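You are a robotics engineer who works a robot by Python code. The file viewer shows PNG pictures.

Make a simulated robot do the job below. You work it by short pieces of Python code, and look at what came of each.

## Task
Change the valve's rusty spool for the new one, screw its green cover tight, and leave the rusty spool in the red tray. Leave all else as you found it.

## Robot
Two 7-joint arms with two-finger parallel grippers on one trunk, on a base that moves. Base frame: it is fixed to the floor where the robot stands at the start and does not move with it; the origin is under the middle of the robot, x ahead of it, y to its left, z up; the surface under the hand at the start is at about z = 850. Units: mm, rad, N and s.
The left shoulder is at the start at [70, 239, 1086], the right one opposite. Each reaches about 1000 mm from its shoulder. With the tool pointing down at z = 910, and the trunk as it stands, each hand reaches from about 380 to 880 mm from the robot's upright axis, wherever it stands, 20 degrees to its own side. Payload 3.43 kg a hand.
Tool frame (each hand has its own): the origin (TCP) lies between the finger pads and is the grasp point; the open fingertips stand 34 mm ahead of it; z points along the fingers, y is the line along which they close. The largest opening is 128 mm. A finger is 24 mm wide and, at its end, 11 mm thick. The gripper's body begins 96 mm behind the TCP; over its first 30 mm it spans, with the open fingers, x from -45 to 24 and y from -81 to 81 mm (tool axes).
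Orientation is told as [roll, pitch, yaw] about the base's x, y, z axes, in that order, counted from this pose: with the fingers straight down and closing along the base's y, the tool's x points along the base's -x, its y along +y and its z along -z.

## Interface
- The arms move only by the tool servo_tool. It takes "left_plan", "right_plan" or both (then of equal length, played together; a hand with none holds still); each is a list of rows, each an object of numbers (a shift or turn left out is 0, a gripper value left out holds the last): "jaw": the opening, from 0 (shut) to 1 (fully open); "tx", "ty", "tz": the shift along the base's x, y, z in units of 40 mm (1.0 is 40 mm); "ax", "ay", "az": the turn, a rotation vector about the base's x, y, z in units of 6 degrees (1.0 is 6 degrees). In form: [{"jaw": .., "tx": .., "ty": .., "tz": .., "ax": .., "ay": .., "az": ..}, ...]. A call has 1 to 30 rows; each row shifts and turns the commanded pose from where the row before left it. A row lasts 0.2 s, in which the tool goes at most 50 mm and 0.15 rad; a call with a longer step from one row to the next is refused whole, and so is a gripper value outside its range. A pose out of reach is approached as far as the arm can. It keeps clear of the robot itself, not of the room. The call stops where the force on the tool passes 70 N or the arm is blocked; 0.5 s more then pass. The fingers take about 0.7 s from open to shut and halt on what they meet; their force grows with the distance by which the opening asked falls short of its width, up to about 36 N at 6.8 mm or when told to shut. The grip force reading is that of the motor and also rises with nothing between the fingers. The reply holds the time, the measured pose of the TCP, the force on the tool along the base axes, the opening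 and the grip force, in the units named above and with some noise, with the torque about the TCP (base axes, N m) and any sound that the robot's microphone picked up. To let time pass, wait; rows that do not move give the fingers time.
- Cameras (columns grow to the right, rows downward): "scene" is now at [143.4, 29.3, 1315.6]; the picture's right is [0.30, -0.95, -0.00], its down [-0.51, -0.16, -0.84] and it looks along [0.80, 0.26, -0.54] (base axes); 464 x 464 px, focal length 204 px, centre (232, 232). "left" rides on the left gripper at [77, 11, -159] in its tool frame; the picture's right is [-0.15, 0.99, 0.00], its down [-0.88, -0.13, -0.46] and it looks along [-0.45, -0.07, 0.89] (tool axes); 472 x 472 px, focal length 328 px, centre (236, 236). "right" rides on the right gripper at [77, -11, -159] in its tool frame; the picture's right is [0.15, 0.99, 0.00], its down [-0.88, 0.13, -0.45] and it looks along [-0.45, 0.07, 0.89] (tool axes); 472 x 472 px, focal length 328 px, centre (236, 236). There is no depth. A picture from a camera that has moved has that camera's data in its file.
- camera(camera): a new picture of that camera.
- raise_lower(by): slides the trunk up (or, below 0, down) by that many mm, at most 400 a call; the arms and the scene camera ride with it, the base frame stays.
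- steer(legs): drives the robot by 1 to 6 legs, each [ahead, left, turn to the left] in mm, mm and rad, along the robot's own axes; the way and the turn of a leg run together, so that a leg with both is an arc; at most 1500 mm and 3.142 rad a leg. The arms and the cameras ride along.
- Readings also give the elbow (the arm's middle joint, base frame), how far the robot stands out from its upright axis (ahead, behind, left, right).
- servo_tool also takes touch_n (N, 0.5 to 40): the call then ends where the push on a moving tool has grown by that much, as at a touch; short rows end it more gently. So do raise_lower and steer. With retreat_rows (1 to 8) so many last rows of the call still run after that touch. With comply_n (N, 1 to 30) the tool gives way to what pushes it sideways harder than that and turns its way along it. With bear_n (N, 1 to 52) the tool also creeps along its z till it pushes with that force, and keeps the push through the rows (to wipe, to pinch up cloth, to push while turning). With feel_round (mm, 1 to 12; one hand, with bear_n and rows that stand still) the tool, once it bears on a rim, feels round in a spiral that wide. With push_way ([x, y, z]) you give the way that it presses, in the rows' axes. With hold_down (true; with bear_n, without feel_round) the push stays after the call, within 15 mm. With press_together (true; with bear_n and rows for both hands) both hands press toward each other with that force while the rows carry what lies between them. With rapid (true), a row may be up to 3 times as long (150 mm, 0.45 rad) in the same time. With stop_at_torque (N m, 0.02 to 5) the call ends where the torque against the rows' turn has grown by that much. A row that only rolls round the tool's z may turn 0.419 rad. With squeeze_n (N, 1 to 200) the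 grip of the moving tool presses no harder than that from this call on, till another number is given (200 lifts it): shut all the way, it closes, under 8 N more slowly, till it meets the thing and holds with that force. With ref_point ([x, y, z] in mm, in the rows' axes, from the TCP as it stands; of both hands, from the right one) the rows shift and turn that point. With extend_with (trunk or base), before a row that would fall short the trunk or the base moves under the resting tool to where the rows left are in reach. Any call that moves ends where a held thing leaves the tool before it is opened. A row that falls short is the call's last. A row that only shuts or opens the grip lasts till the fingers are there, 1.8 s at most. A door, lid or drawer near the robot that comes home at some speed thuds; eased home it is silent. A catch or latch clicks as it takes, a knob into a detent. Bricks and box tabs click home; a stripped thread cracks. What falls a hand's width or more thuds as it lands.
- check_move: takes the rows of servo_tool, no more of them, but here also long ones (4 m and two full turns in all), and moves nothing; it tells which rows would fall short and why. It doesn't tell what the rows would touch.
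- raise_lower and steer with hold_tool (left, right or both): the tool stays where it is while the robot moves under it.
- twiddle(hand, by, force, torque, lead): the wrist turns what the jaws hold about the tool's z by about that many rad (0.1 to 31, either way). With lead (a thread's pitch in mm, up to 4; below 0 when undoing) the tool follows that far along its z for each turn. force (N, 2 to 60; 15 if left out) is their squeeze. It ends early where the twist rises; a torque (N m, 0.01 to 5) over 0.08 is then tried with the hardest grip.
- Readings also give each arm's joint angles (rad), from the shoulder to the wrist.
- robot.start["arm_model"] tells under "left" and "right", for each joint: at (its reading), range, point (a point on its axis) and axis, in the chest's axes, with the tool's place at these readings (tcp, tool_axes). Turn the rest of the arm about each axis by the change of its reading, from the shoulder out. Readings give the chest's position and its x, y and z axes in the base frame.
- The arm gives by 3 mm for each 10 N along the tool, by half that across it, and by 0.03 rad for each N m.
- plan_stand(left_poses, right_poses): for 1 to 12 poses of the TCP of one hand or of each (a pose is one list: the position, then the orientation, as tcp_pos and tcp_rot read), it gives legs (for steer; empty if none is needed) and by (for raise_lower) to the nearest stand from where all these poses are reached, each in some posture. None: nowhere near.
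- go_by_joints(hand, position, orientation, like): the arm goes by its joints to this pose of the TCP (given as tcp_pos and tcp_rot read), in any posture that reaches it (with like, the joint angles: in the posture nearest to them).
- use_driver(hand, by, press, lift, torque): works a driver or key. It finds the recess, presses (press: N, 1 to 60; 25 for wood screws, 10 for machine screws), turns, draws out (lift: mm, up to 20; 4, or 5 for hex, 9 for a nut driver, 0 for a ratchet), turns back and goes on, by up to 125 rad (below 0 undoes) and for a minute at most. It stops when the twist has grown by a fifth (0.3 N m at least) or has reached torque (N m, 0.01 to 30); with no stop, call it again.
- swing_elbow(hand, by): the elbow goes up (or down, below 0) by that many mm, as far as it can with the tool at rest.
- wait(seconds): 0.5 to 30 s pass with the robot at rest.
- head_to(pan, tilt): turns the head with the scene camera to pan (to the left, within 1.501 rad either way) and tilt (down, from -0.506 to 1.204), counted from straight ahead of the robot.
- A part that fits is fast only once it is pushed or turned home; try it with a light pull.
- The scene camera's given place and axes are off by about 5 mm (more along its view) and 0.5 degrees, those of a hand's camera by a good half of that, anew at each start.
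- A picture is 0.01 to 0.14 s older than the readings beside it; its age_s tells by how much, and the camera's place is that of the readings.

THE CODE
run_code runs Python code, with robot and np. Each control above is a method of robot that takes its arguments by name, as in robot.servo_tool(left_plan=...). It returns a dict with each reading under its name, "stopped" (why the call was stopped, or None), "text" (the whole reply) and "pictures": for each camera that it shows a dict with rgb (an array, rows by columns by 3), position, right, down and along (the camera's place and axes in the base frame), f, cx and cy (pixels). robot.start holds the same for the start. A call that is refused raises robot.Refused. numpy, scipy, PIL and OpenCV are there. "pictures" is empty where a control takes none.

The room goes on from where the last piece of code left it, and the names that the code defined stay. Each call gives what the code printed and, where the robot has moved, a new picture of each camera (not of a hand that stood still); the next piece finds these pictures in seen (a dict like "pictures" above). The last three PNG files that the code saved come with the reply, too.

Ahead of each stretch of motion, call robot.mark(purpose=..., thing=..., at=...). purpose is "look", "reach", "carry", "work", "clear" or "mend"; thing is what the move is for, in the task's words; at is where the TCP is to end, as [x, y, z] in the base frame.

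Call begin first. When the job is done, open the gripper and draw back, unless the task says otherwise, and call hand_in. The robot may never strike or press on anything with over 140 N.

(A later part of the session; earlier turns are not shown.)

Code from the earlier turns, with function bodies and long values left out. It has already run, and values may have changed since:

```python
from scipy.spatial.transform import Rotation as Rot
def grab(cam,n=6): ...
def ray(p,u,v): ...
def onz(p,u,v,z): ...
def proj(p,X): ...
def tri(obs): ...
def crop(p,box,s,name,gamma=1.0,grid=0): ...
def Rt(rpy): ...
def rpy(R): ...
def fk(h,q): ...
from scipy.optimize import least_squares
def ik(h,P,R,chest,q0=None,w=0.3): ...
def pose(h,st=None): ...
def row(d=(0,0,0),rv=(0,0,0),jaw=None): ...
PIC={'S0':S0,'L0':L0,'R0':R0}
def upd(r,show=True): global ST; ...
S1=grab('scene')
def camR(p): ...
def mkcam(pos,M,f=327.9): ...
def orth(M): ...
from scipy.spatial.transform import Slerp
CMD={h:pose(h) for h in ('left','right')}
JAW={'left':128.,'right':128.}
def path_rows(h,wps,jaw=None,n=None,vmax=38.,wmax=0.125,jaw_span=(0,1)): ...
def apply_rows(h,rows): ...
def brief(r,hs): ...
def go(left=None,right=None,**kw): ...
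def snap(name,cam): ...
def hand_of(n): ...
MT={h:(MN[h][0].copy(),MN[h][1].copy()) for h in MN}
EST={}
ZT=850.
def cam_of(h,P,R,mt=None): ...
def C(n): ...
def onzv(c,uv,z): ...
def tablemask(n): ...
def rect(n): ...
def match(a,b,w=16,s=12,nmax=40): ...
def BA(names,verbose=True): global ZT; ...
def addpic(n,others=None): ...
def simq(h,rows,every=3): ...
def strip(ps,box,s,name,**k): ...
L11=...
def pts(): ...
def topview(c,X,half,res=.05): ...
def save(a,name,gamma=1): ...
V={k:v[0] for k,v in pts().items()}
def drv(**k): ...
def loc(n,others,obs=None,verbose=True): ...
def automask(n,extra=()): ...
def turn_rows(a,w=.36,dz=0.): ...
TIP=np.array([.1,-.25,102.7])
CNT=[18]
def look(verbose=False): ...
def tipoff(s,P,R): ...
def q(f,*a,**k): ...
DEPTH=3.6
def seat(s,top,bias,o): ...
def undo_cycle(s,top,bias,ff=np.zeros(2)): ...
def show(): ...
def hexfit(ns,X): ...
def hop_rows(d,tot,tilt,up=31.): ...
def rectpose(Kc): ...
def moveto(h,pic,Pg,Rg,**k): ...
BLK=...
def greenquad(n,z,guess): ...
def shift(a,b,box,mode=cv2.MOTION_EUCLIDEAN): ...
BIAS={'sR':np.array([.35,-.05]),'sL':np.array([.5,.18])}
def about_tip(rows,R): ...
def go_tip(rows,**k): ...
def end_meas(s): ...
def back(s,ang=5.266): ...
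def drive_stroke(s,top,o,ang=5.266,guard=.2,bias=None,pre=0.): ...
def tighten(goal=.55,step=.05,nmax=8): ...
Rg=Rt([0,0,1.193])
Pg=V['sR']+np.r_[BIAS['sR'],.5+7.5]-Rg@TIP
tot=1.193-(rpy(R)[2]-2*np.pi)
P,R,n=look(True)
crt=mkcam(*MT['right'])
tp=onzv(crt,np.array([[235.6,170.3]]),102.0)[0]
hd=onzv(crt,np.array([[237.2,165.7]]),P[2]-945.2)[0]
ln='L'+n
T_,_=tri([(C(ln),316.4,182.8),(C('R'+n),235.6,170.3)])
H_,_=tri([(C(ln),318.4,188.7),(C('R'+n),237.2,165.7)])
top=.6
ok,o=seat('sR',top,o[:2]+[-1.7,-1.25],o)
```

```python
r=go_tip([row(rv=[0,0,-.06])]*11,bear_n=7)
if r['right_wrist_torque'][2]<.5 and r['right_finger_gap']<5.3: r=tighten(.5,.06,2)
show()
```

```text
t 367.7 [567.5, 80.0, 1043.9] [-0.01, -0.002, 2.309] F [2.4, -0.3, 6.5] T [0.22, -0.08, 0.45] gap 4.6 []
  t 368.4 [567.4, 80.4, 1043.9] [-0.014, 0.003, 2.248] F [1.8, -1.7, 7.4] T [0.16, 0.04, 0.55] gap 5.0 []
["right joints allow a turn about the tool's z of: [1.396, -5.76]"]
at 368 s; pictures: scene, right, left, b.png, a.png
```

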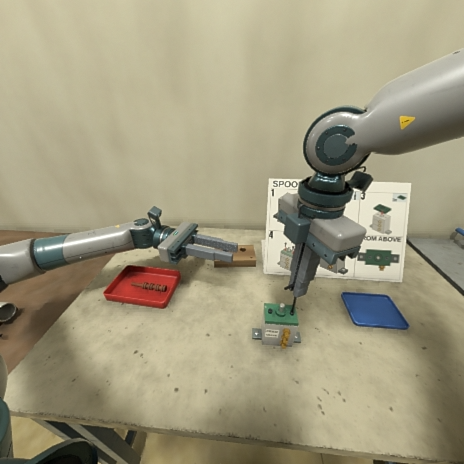

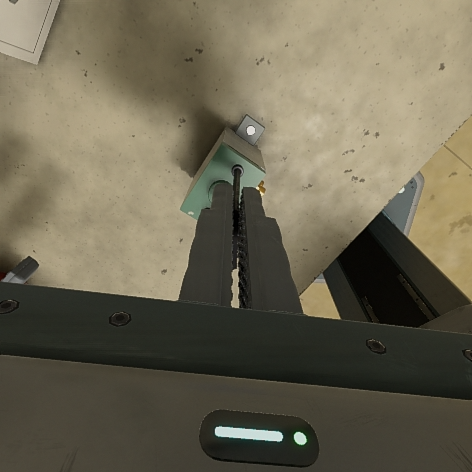

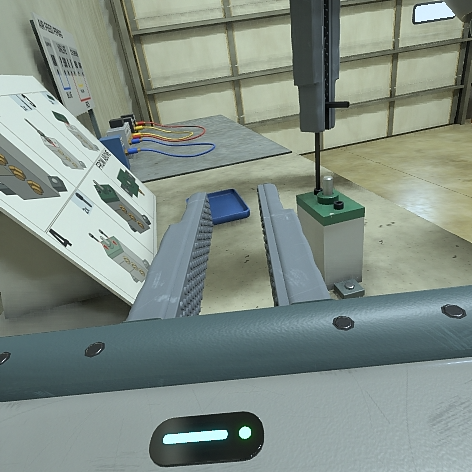

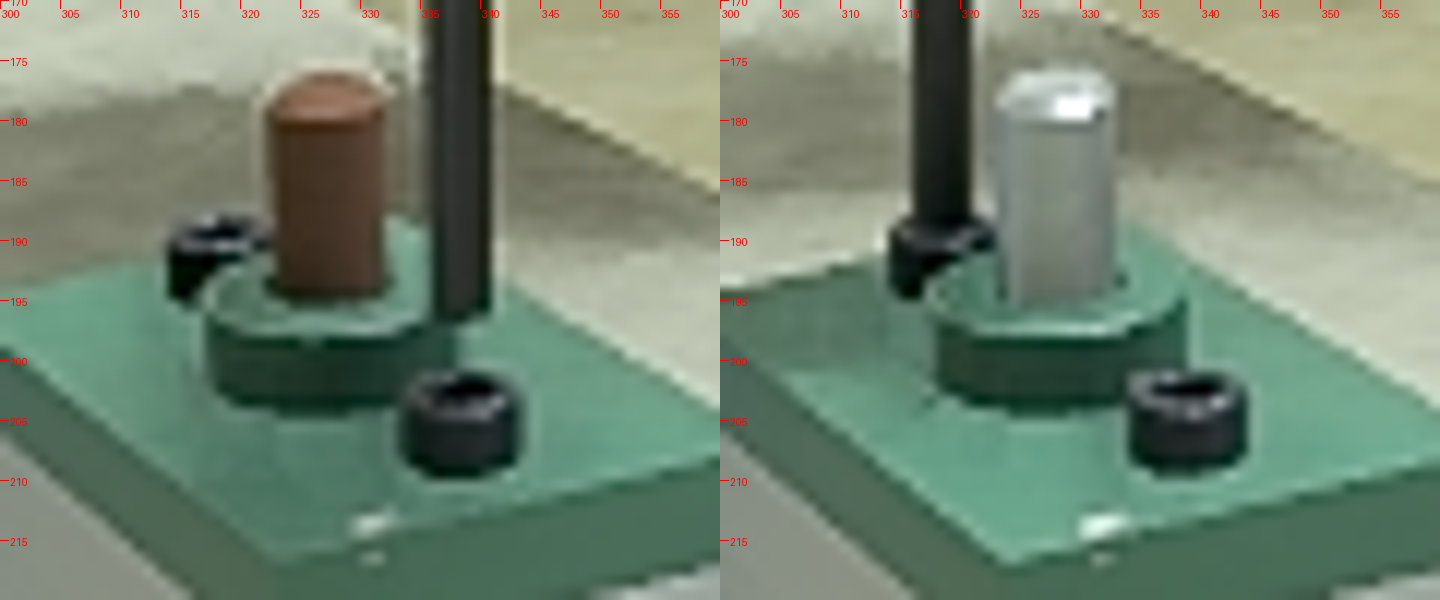

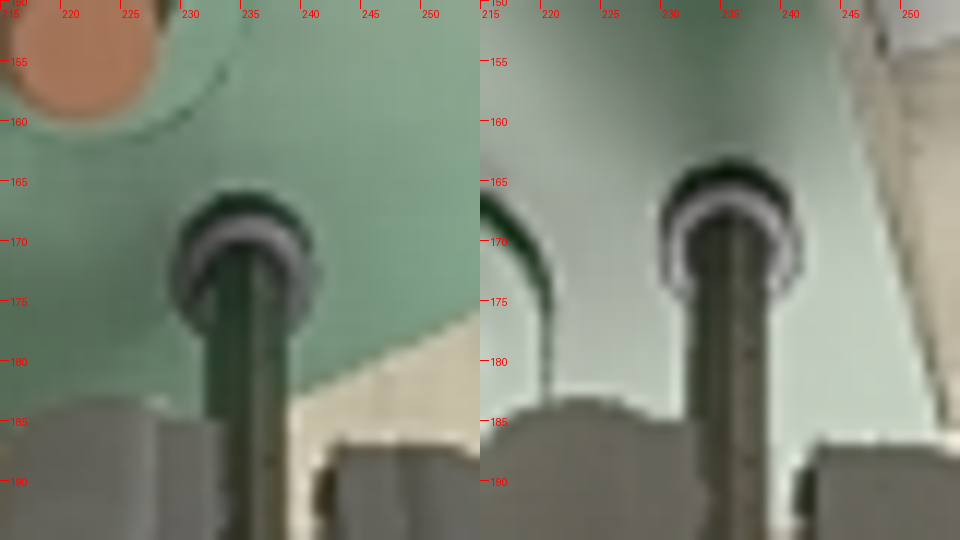

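```python
r=q(go,right=[row([.4,-.4,1],[0,0,.1]),row()])
P,R,n=look(True)
robot.mark(purpose='carry',thing='hex key',at=[655,207,1048.5])
CMD['right']=(P+[0,0,9],R); y0=rpy(R)[2]-2*np.pi
rows=[row([0,0,9])]+path_rows('right',[(P+[2,2,33],Rt([0,0,y0+.6])),([612,142,1074],Rt([0,0,y0*.42])),([655.5,207,1048.5],Rt([0,0,0]))],n=29)
CMD['right']=(P,R)
print(max(abs(x['az']) for x in rows)*np.radians(6),robot.check_move(right_plan=rows)['text'])
r=go(right=rows)
P,R,n=look(True); LV=PIC['L'+n]; RV_=PIC['R'+n]
crop(LV,(150,60,390,260),5,'a.png',grid=10,gamma=.8)
```

```text
t 369.1 [567.7, 79.6, 1044.0] [-0.004, -0.003, 2.332] F [1.3, 0.1, 4.9] T [0.01, 0.0, 0.15] gap 4.3 []
R83 {'R14': 40, 'R11': 40, 'R1': 40, 'R5': 40, 'L0': 40} dx [ 0.     0.296  0.302 -0.608 -0.497 -0.053] rms 0.23 -> [ 567.7     79.896 1044.302] [-0.004 -0.     2.332]
0.14421076375624167 every row is in reach
t 375.6 stopped: None
right pos [655.7, 206.7, 1045.2] rot [-0.007, 0.003, 0.001] | cmd [ 655.5  207.  1048.5] [-0.  0.  0.]
   F [-0.7, 0.5, 0.0] T [0.02, 0.02, 0.05] gap 4.4 grip 35.5 q [1.847, 0.01, -1.393, 1.534, -1.3, 1.759, -1.573]
   >> right joints allow a turn about the tool's z of: [5.236, -1.396]
R84 {'R14': 40, 'R11': 40, 'R1': 40, 'R5': 40, 'L0': 40} dx [-0.648  0.267  0.775  0.24   0.027  0.151] rms 0.25 -> [ 655.052  206.967 1045.975] [-0.006  0.003  0.002]
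at 376 s; pictures: scene, right, a.png
```

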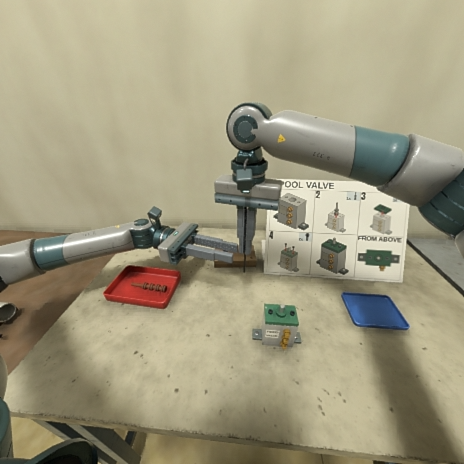

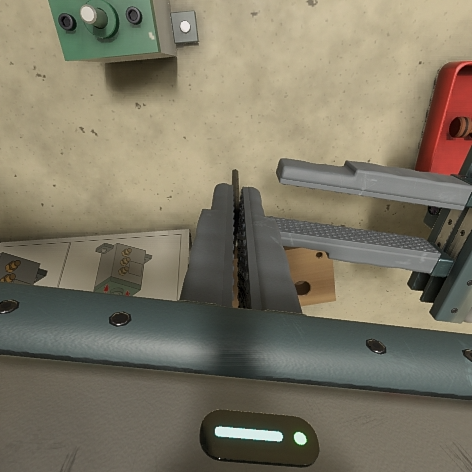

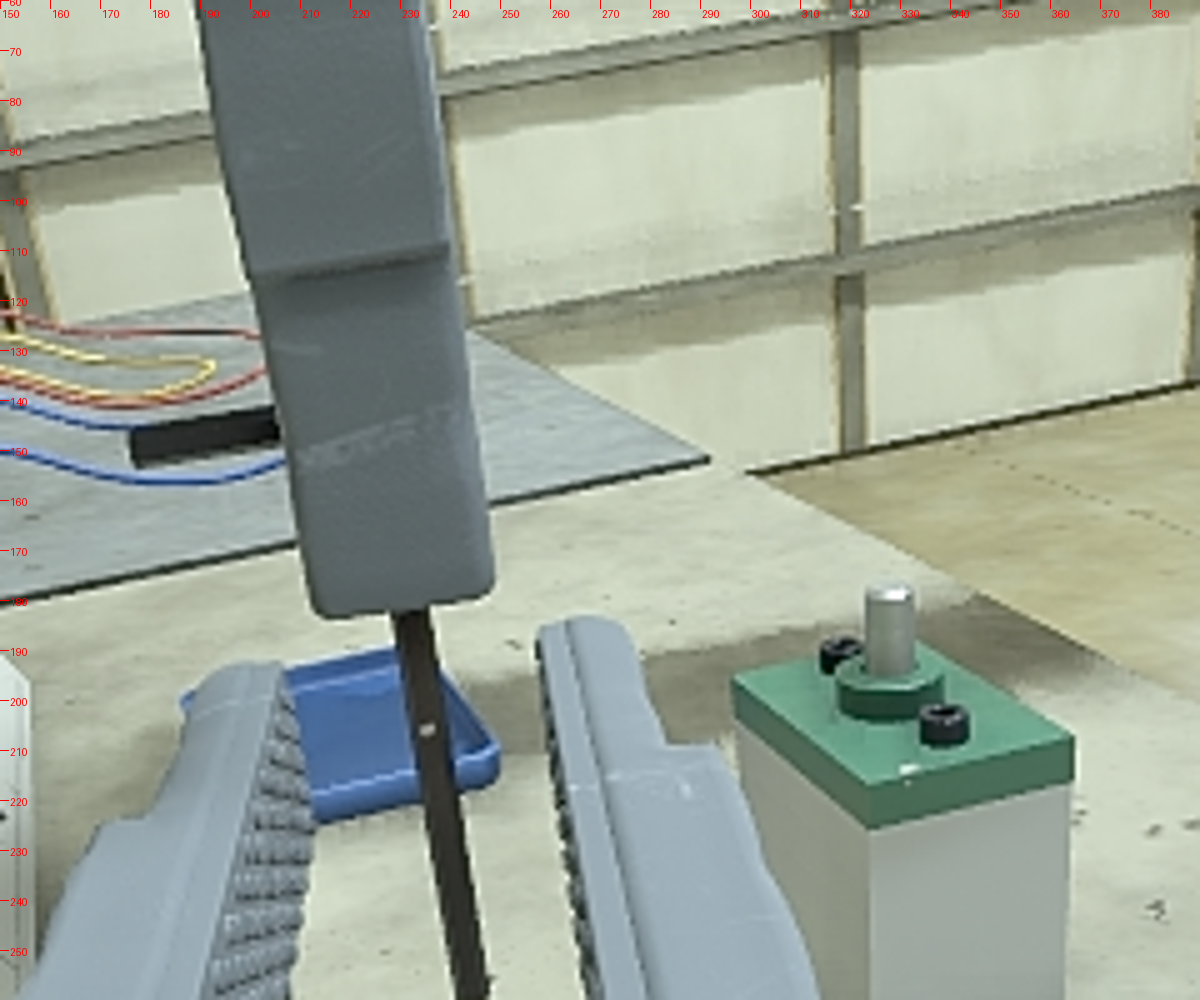

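```python
ln='L'+n; PIC[ln]['tcp']=pose('left')
obs={'nl':(365.2,206.8),'fl':(324,216.8),'fr':(296.2,195.2),'sL':(338.8,202.7)}
P0_,R0_=PIC[ln]['tcp']; un=lambda x:(P0_+x[:3],Rot.from_rotvec(x[3:]/300).as_matrix()@R0_)
s=least_squares(lambda x:np.r_[x[:3]/.8,x[3:]/.6,((proj(cam_of('left',*un(x)),[V[k] for k in obs])-list(obs.values()))/.5).ravel()],np.zeros(6)); Pl,Rl=EST[ln]=un(s.x); print(Pl)
print('left pad corner in right cam',proj(C('R'+n),Pl+np.array([[12,15.9,34],[-12,15.9,34]])@Rl.T)); crop(RV_,(225,150,305,210),12,'a.png',grid=5)
zt=(Rl.T@(P+R@[1,0,50]-Pl))[2]; Kk=onzv(mkcam(*MT['left']),np.array([[232.5,186],[243.4,255]]),zt); ang=np.arctan2(Kk[1,1]-Kk[0,1],Kk[0,0]-Kk[1,0]); print(zt,Kk,ang)
xt=(Rl.T@(P+R@[0,0,34]-Pl))[0]; print('right tips at left x',xt)
dx=xt-15.3; yk=np.interp(dx,Kk[::-1,0],Kk[::-1,1])
Pg=Pl+Rl@[dx,yk,zt-29]; Rg=Rl@Rot.from_rotvec([0,0,-ang]).as_matrix(); print(Pg)
robot.mark(purpose='reach',thing='hex key',at=Pg.tolist())
c0=CMD['left'][0]; dd=Pg-Pl
rows=path_rows('left',[(c0+dd*[1,.25,1],Rg@Rl.T@CMD['left'][1]),(c0+dd,None)],jaw=16,n=6)
r=go(left=rows,touch_n=5)
LW=snap('LW','left');RW=snap('RW','right')
crop(RW,(200,150,300,240),9,'b.png',grid=10,gamma=.7);crop(LW,(170,140,290,300),6,'c.png',grid=10,gamma=.7)
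```

```text
[ 654.732  265.301 1000.032]
left pad corner in right cam [[278.311 184.199]
 [274.528 173.298]]
58.67235110927956 [[  5.314  -0.73   58.672]
 [-51.296  -0.642  58.672]] 0.0015446600199694885
right tips at left x 12.289584428541442
[655.277 235.643 996.846]
t 377.6 stopped: None
left pos [656.4, 237.1, 997.9] rot [1.007, 1.567, 2.574] | cmd [654.544 237.342 996.814] [1.565 1.569 3.136]
   F [0.1, -0.9, -0.1] T [0.01, -0.01, 0.03] gap 15.9 grip 0.0 q [1.152, 1.127, -1.292, 2.002, -0.187, 0.721, -1.597]
   >> left joints allow a turn about the tool's z of: [2.269, -5.411]
at 378 s; pictures: scene, left, a.png, b.png, c.png
```

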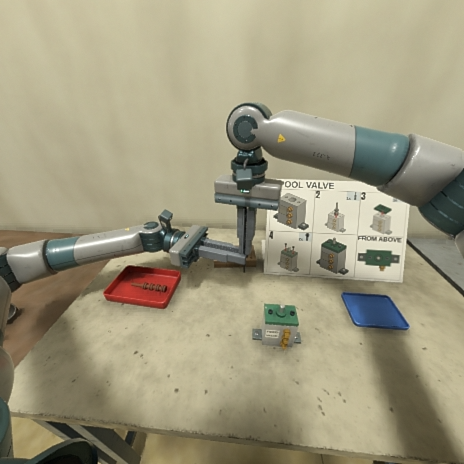

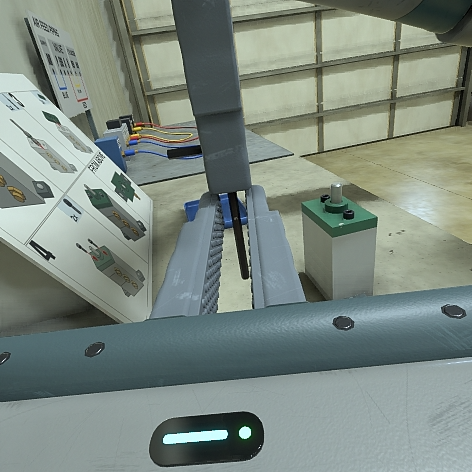

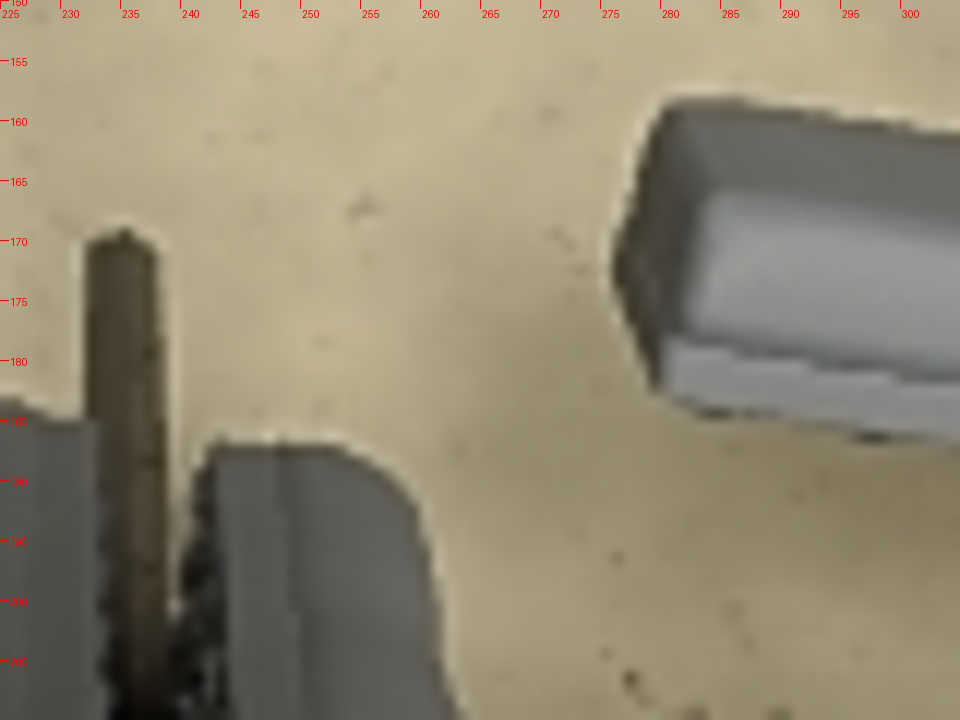

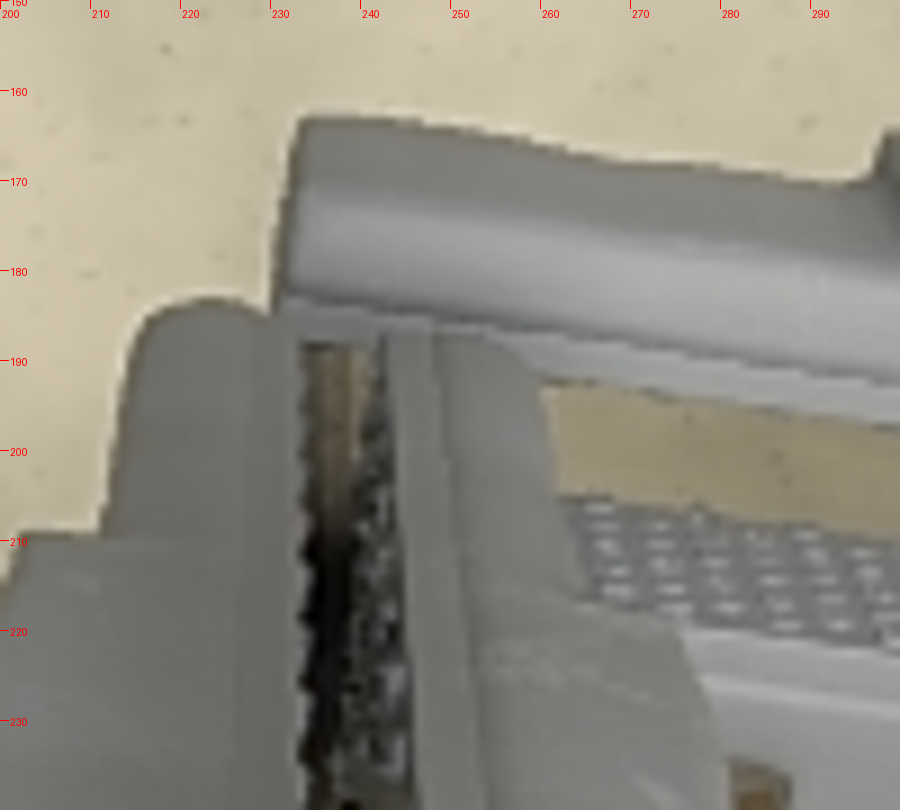

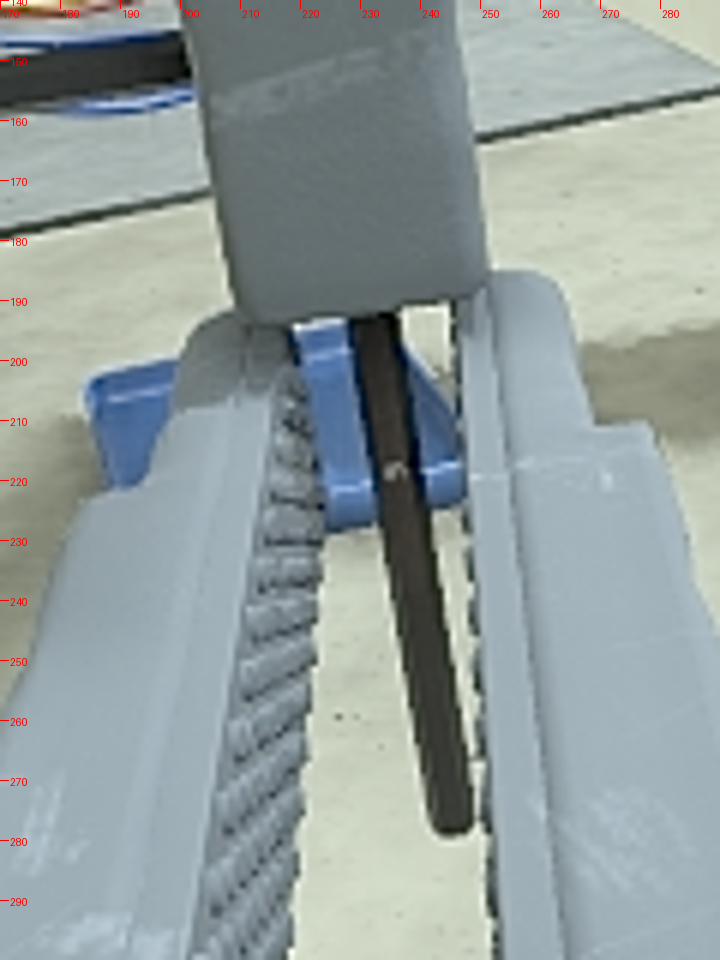

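```python
r=q(go,left=[row([0,-.5,0],jaw=10),row(jaw=0),row()],squeeze_n=15)
print(r['left_grasp_force'])
if 4<r['left_finger_gap']<6:
    robot.mark(purpose='clear',thing='hex key',at=[520,-70,1115])
    r=q(go,right=[row(jaw=26),row(),row([0,0,10]),row([0,0,18]),row([0,0,16])])
LX=snap('LX','left'); strip([L11,LX],(160,130,260,230),6,'a.png',grid=10,gamma=.8); print(r['left_finger_gap'])
Ko=onzv(C('L2'),np.array([[171,86.7],[224.2,100],[240.5,209.5]]),ZT+2.5); print('key as found',Ko)
```

```text
t 379.1 [656.6, 236.8, 998.0] [0.429, 1.564, 1.997] F [0.5, -0.3, -0.1] T [-0.02, 0.06, 0.0] gap 5.2 []
14.9
  t 381.4 [655.4, 207.2, 1091.2] [-0.006, -0.001, 0.001] F [-0.6, -0.2, -0.2] T [0.05, -0.02, 0.02] gap 26.0 []
5.1
key as found [[793.568 415.418 852.007]
 [809.151 447.532 852.007]
 [888.366 441.174 852.007]]
at 381 s; pictures: scene, right, left, a.png
```

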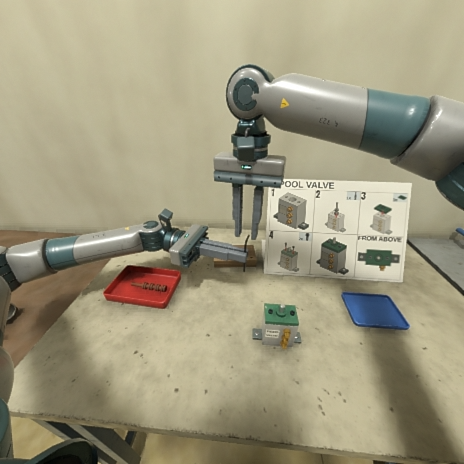

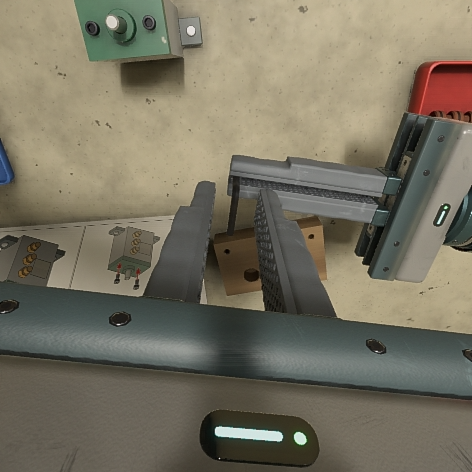

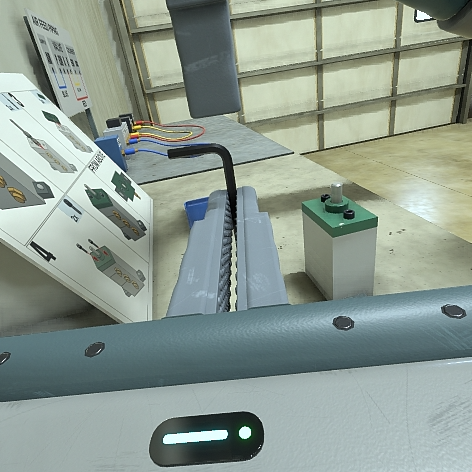

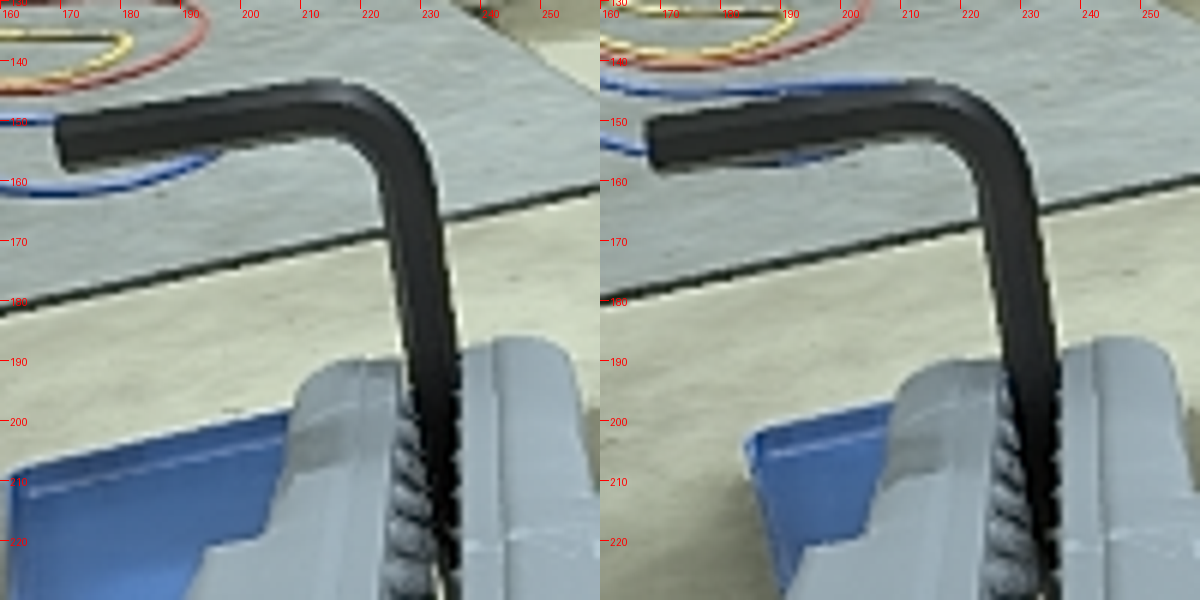

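```python
CMD['left']=(np.array([655.8,236.,997.5]),CMD['left'][1]); Ra=CMD['left'][1]
ky=-.08; kd=np.array([np.cos(ky),np.sin(ky),0]); Rk=Rt([0,0,ky]); G=Ko[2]-53.5*kd; sl=Slerp([0,1],Rot.from_matrix([Ra,Rk]))
ll=path_rows('left',[([778,392,985],sl(.72).as_matrix()),([G[0]-2,G[1]-1,918],Rk),([G[0],G[1],888],Rk)],vmax=25,wmax=.11)
CMD['right']=pose('right')
rr=path_rows('right',[([560,-30,1120],Rt([0,0,0]))],jaw=128,jaw_span=(.25,1),n=13); rr+=[row()]*(len(ll)-len(rr))
ck=robot.check_move(left_plan=ll,right_plan=rr)['text'];print(len(ll),ck)
if ck.startswith('every'):
    robot.mark(purpose='carry',thing='hex key',at=[G[0],G[1],884])
    r=go(left=ll,right=rr)
    if not r['stopped']:
        r=q(go,left=[row([0,0,-1.2])]*6,touch_n=2)
```

```text
23 every row is in reach
t 386.5 stopped: None
left pos [834.8, 444.4, 888.0] rot [-0.001, -0.007, -0.086] | cmd [835.037 445.45  888.   ] [-0.   -0.   -0.08]
   F [0.5, -0.2, -0.7] T [0.06, 0.01, 0.01] gap 5.1 grip 14.5 q [1.609, 0.789, -1.538, 1.395, -1.562, 1.625, -2.62]
right pos [559.3, -30.1, 1119.3] rot [0.002, 0.0, -0.001] | cmd [ 560.  -30. 1120.] [-0.  0.  0.]
   F [-0.4, 0.0, -0.4] T [0.01, 0.0, 0.03] gap 127.9 grip 0.1 q [2.028, 0.576, -1.319, 2.08, -0.983, 1.787, -1.522]
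   >> left joints allow a turn about the tool's z of: [0.349, -5.585]
   >> right joints allow a turn about the tool's z of: [5.411, -1.571]
  t 388.0 [834.2, 444.0, 883.7] [0.0, -0.005, -0.086] F [0.1, -0.3, 1.2] T [-0.01, 0.03, 0.06] gap 5.1 ["stopped in row 5 (left hand): the force on the tool changed by as much as was asked; the commanded pose now lies on the row's line, as far along as the tool got"]
at 388 s; pictures: scene, right, left
```

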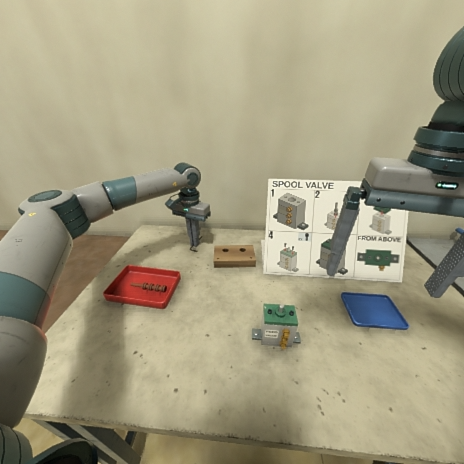

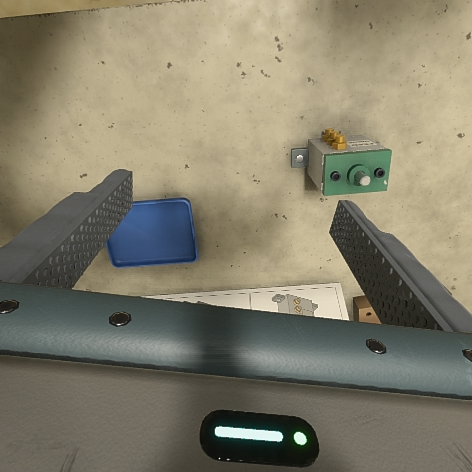

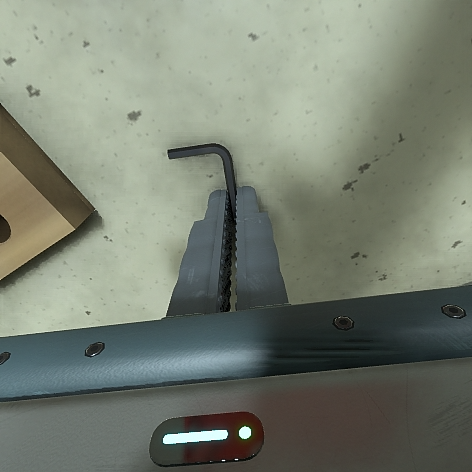

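```python
robot.mark(purpose='clear',thing='hex key',at=[700,430,1090])
Pa=CMD['left'][0]; JAW['left']=18
rows=[row([0,0,.5],jaw=18),row()]+path_rows('left',[(Pa+[-3,0,45],None),([700,430,1090],Rt([0,0,0]))],jaw=128,jaw_span=(.3,1))
r=go(left=rows,squeeze_n=200)
LZ=snap('LZ','left');RZ=snap('RZ','right');SZ=snap('SZ','scene')
automask('LZ',extra=[BLK]);loc('LZ',['L0','L1','L2']);automask('RZ');loc('RZ',['R0','R1'])
c=C('LZ'); print('key as found, in this picture',proj(c,Ko))
print('holder holes',proj(c,onzv(C('L0'),np.array([[237.5,272.8],[172.6,301]]),876)),'red corners',proj(c,onzv(C('L1'),np.array([[208,100.5],[370,48]]),882)))
print('blue corners',proj(C('RZ'),onzv(C('R0'),np.array([[217,230],[222,290.]]),862)))
crop(LZ,(70,150,310,300),5,'a.png',grid=10); crop(RZ,(280,115,405,210),9,'b.png'); strip([S1,SZ],(90,170,420,360),2,'c.png')
print('stem top',tri([(C('RZ'),364.3,181),(C(ln),328,178)]),'old',V['stem'])
```

```text
t 390.9 stopped: None
left pos [699.4, 430.7, 1092.7] rot [0.003, 0.001, 0.002] | cmd [ 700.   430.  1090.5] [0. 0. 0.]
   F [-0.2, -0.7, -0.1] T [0.0, 0.0, 0.03] gap 128.0 grip 0.1 q [2.082, 0.923, -1.651, 1.733, -1.211, 1.841, -2.292]
   >> left joints allow a turn about the tool's z of: [0.698, -5.585]
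LZ {'L0': 37, 'L1': 40, 'L2': 34} dx [-0.306 -0.498 -1.622 -0.615 -0.35   0.279] rms 0.27 -> [ 699.094  430.202 1091.078] [ 0.001 -0.     0.003]
RZ {'R0': 40, 'R1': 40} dx [-0.82  -0.287 -0.643 -0.02   0.594  0.474] rms 0.24 -> [ 558.68   -30.387 1118.557] [0.002 0.002 0.001]
key as found, in this picture [[234.428 215.475]
 [259.688 222.934]
 [261.238 272.433]]
holder holes [[152.309 206.041]
 [ 81.737 242.438]] red corners [[208.521 116.103]
 [376.117  63.252]]
blue corners [[189.778 196.866]
 [197.5   262.19 ]]
stem top (array([562.953, 100.897, 964.105]), [array([ 0.17, -0.29]), array([-0.32, -0.02])]) old [562.712 101.086 963.98 ]
at 391 s; pictures: scene, left, a.png, b.png, c.png
```

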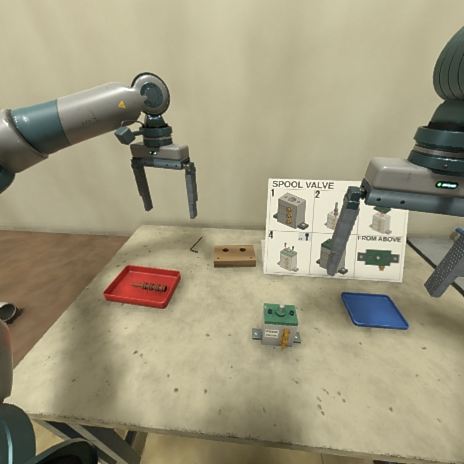

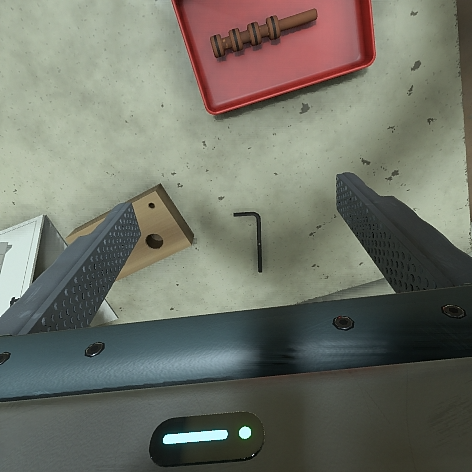

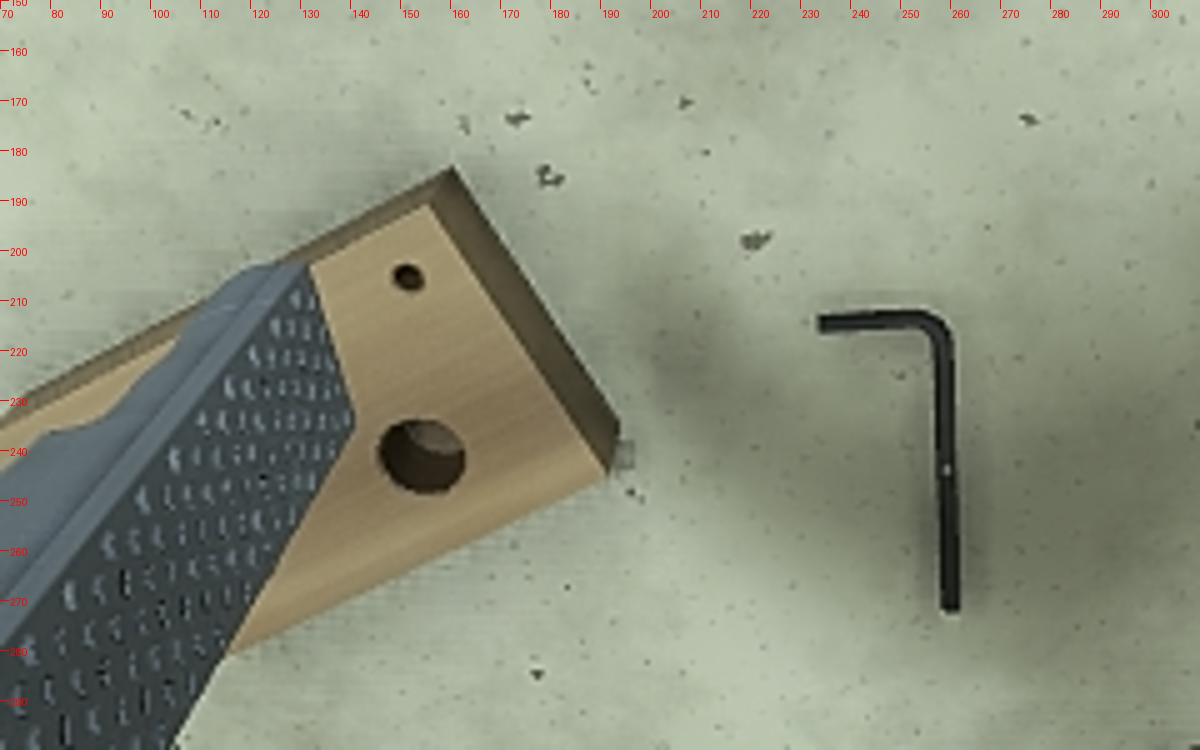

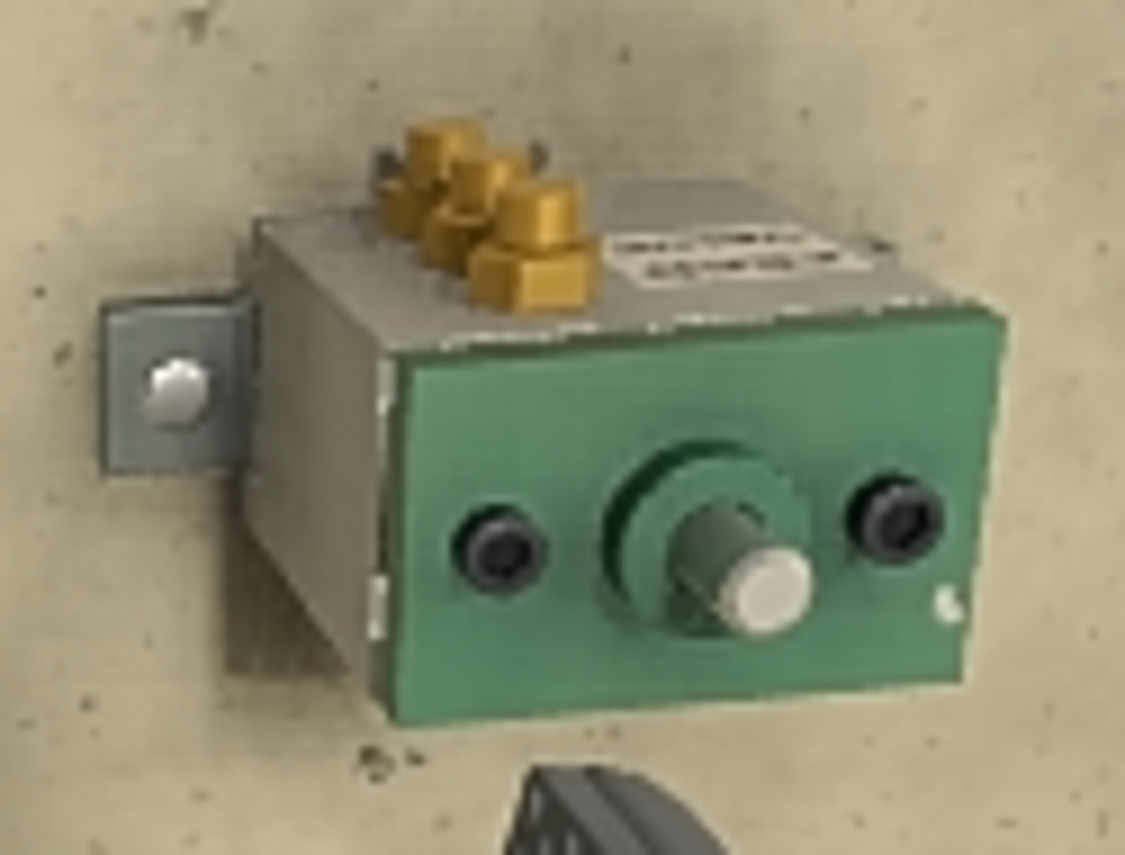

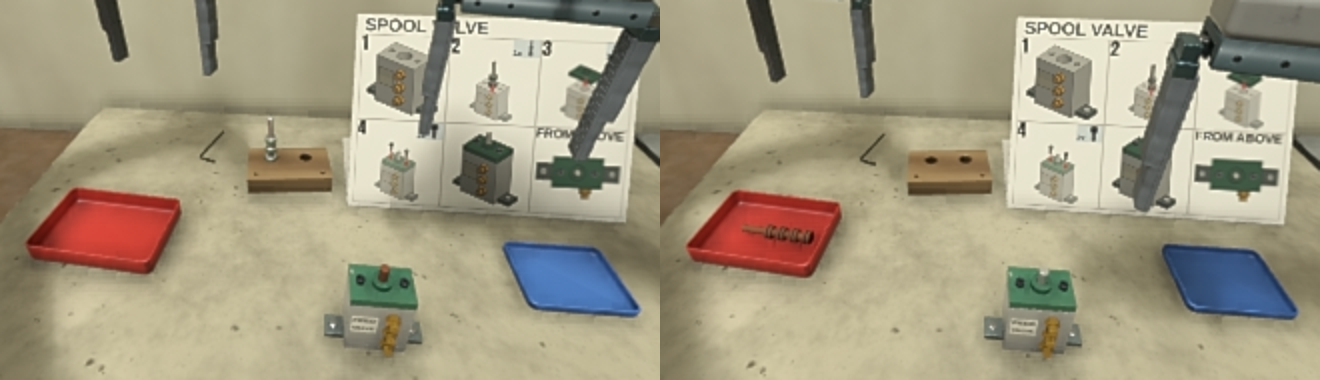

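Request:
hand_in()

```text
Handed in.
```

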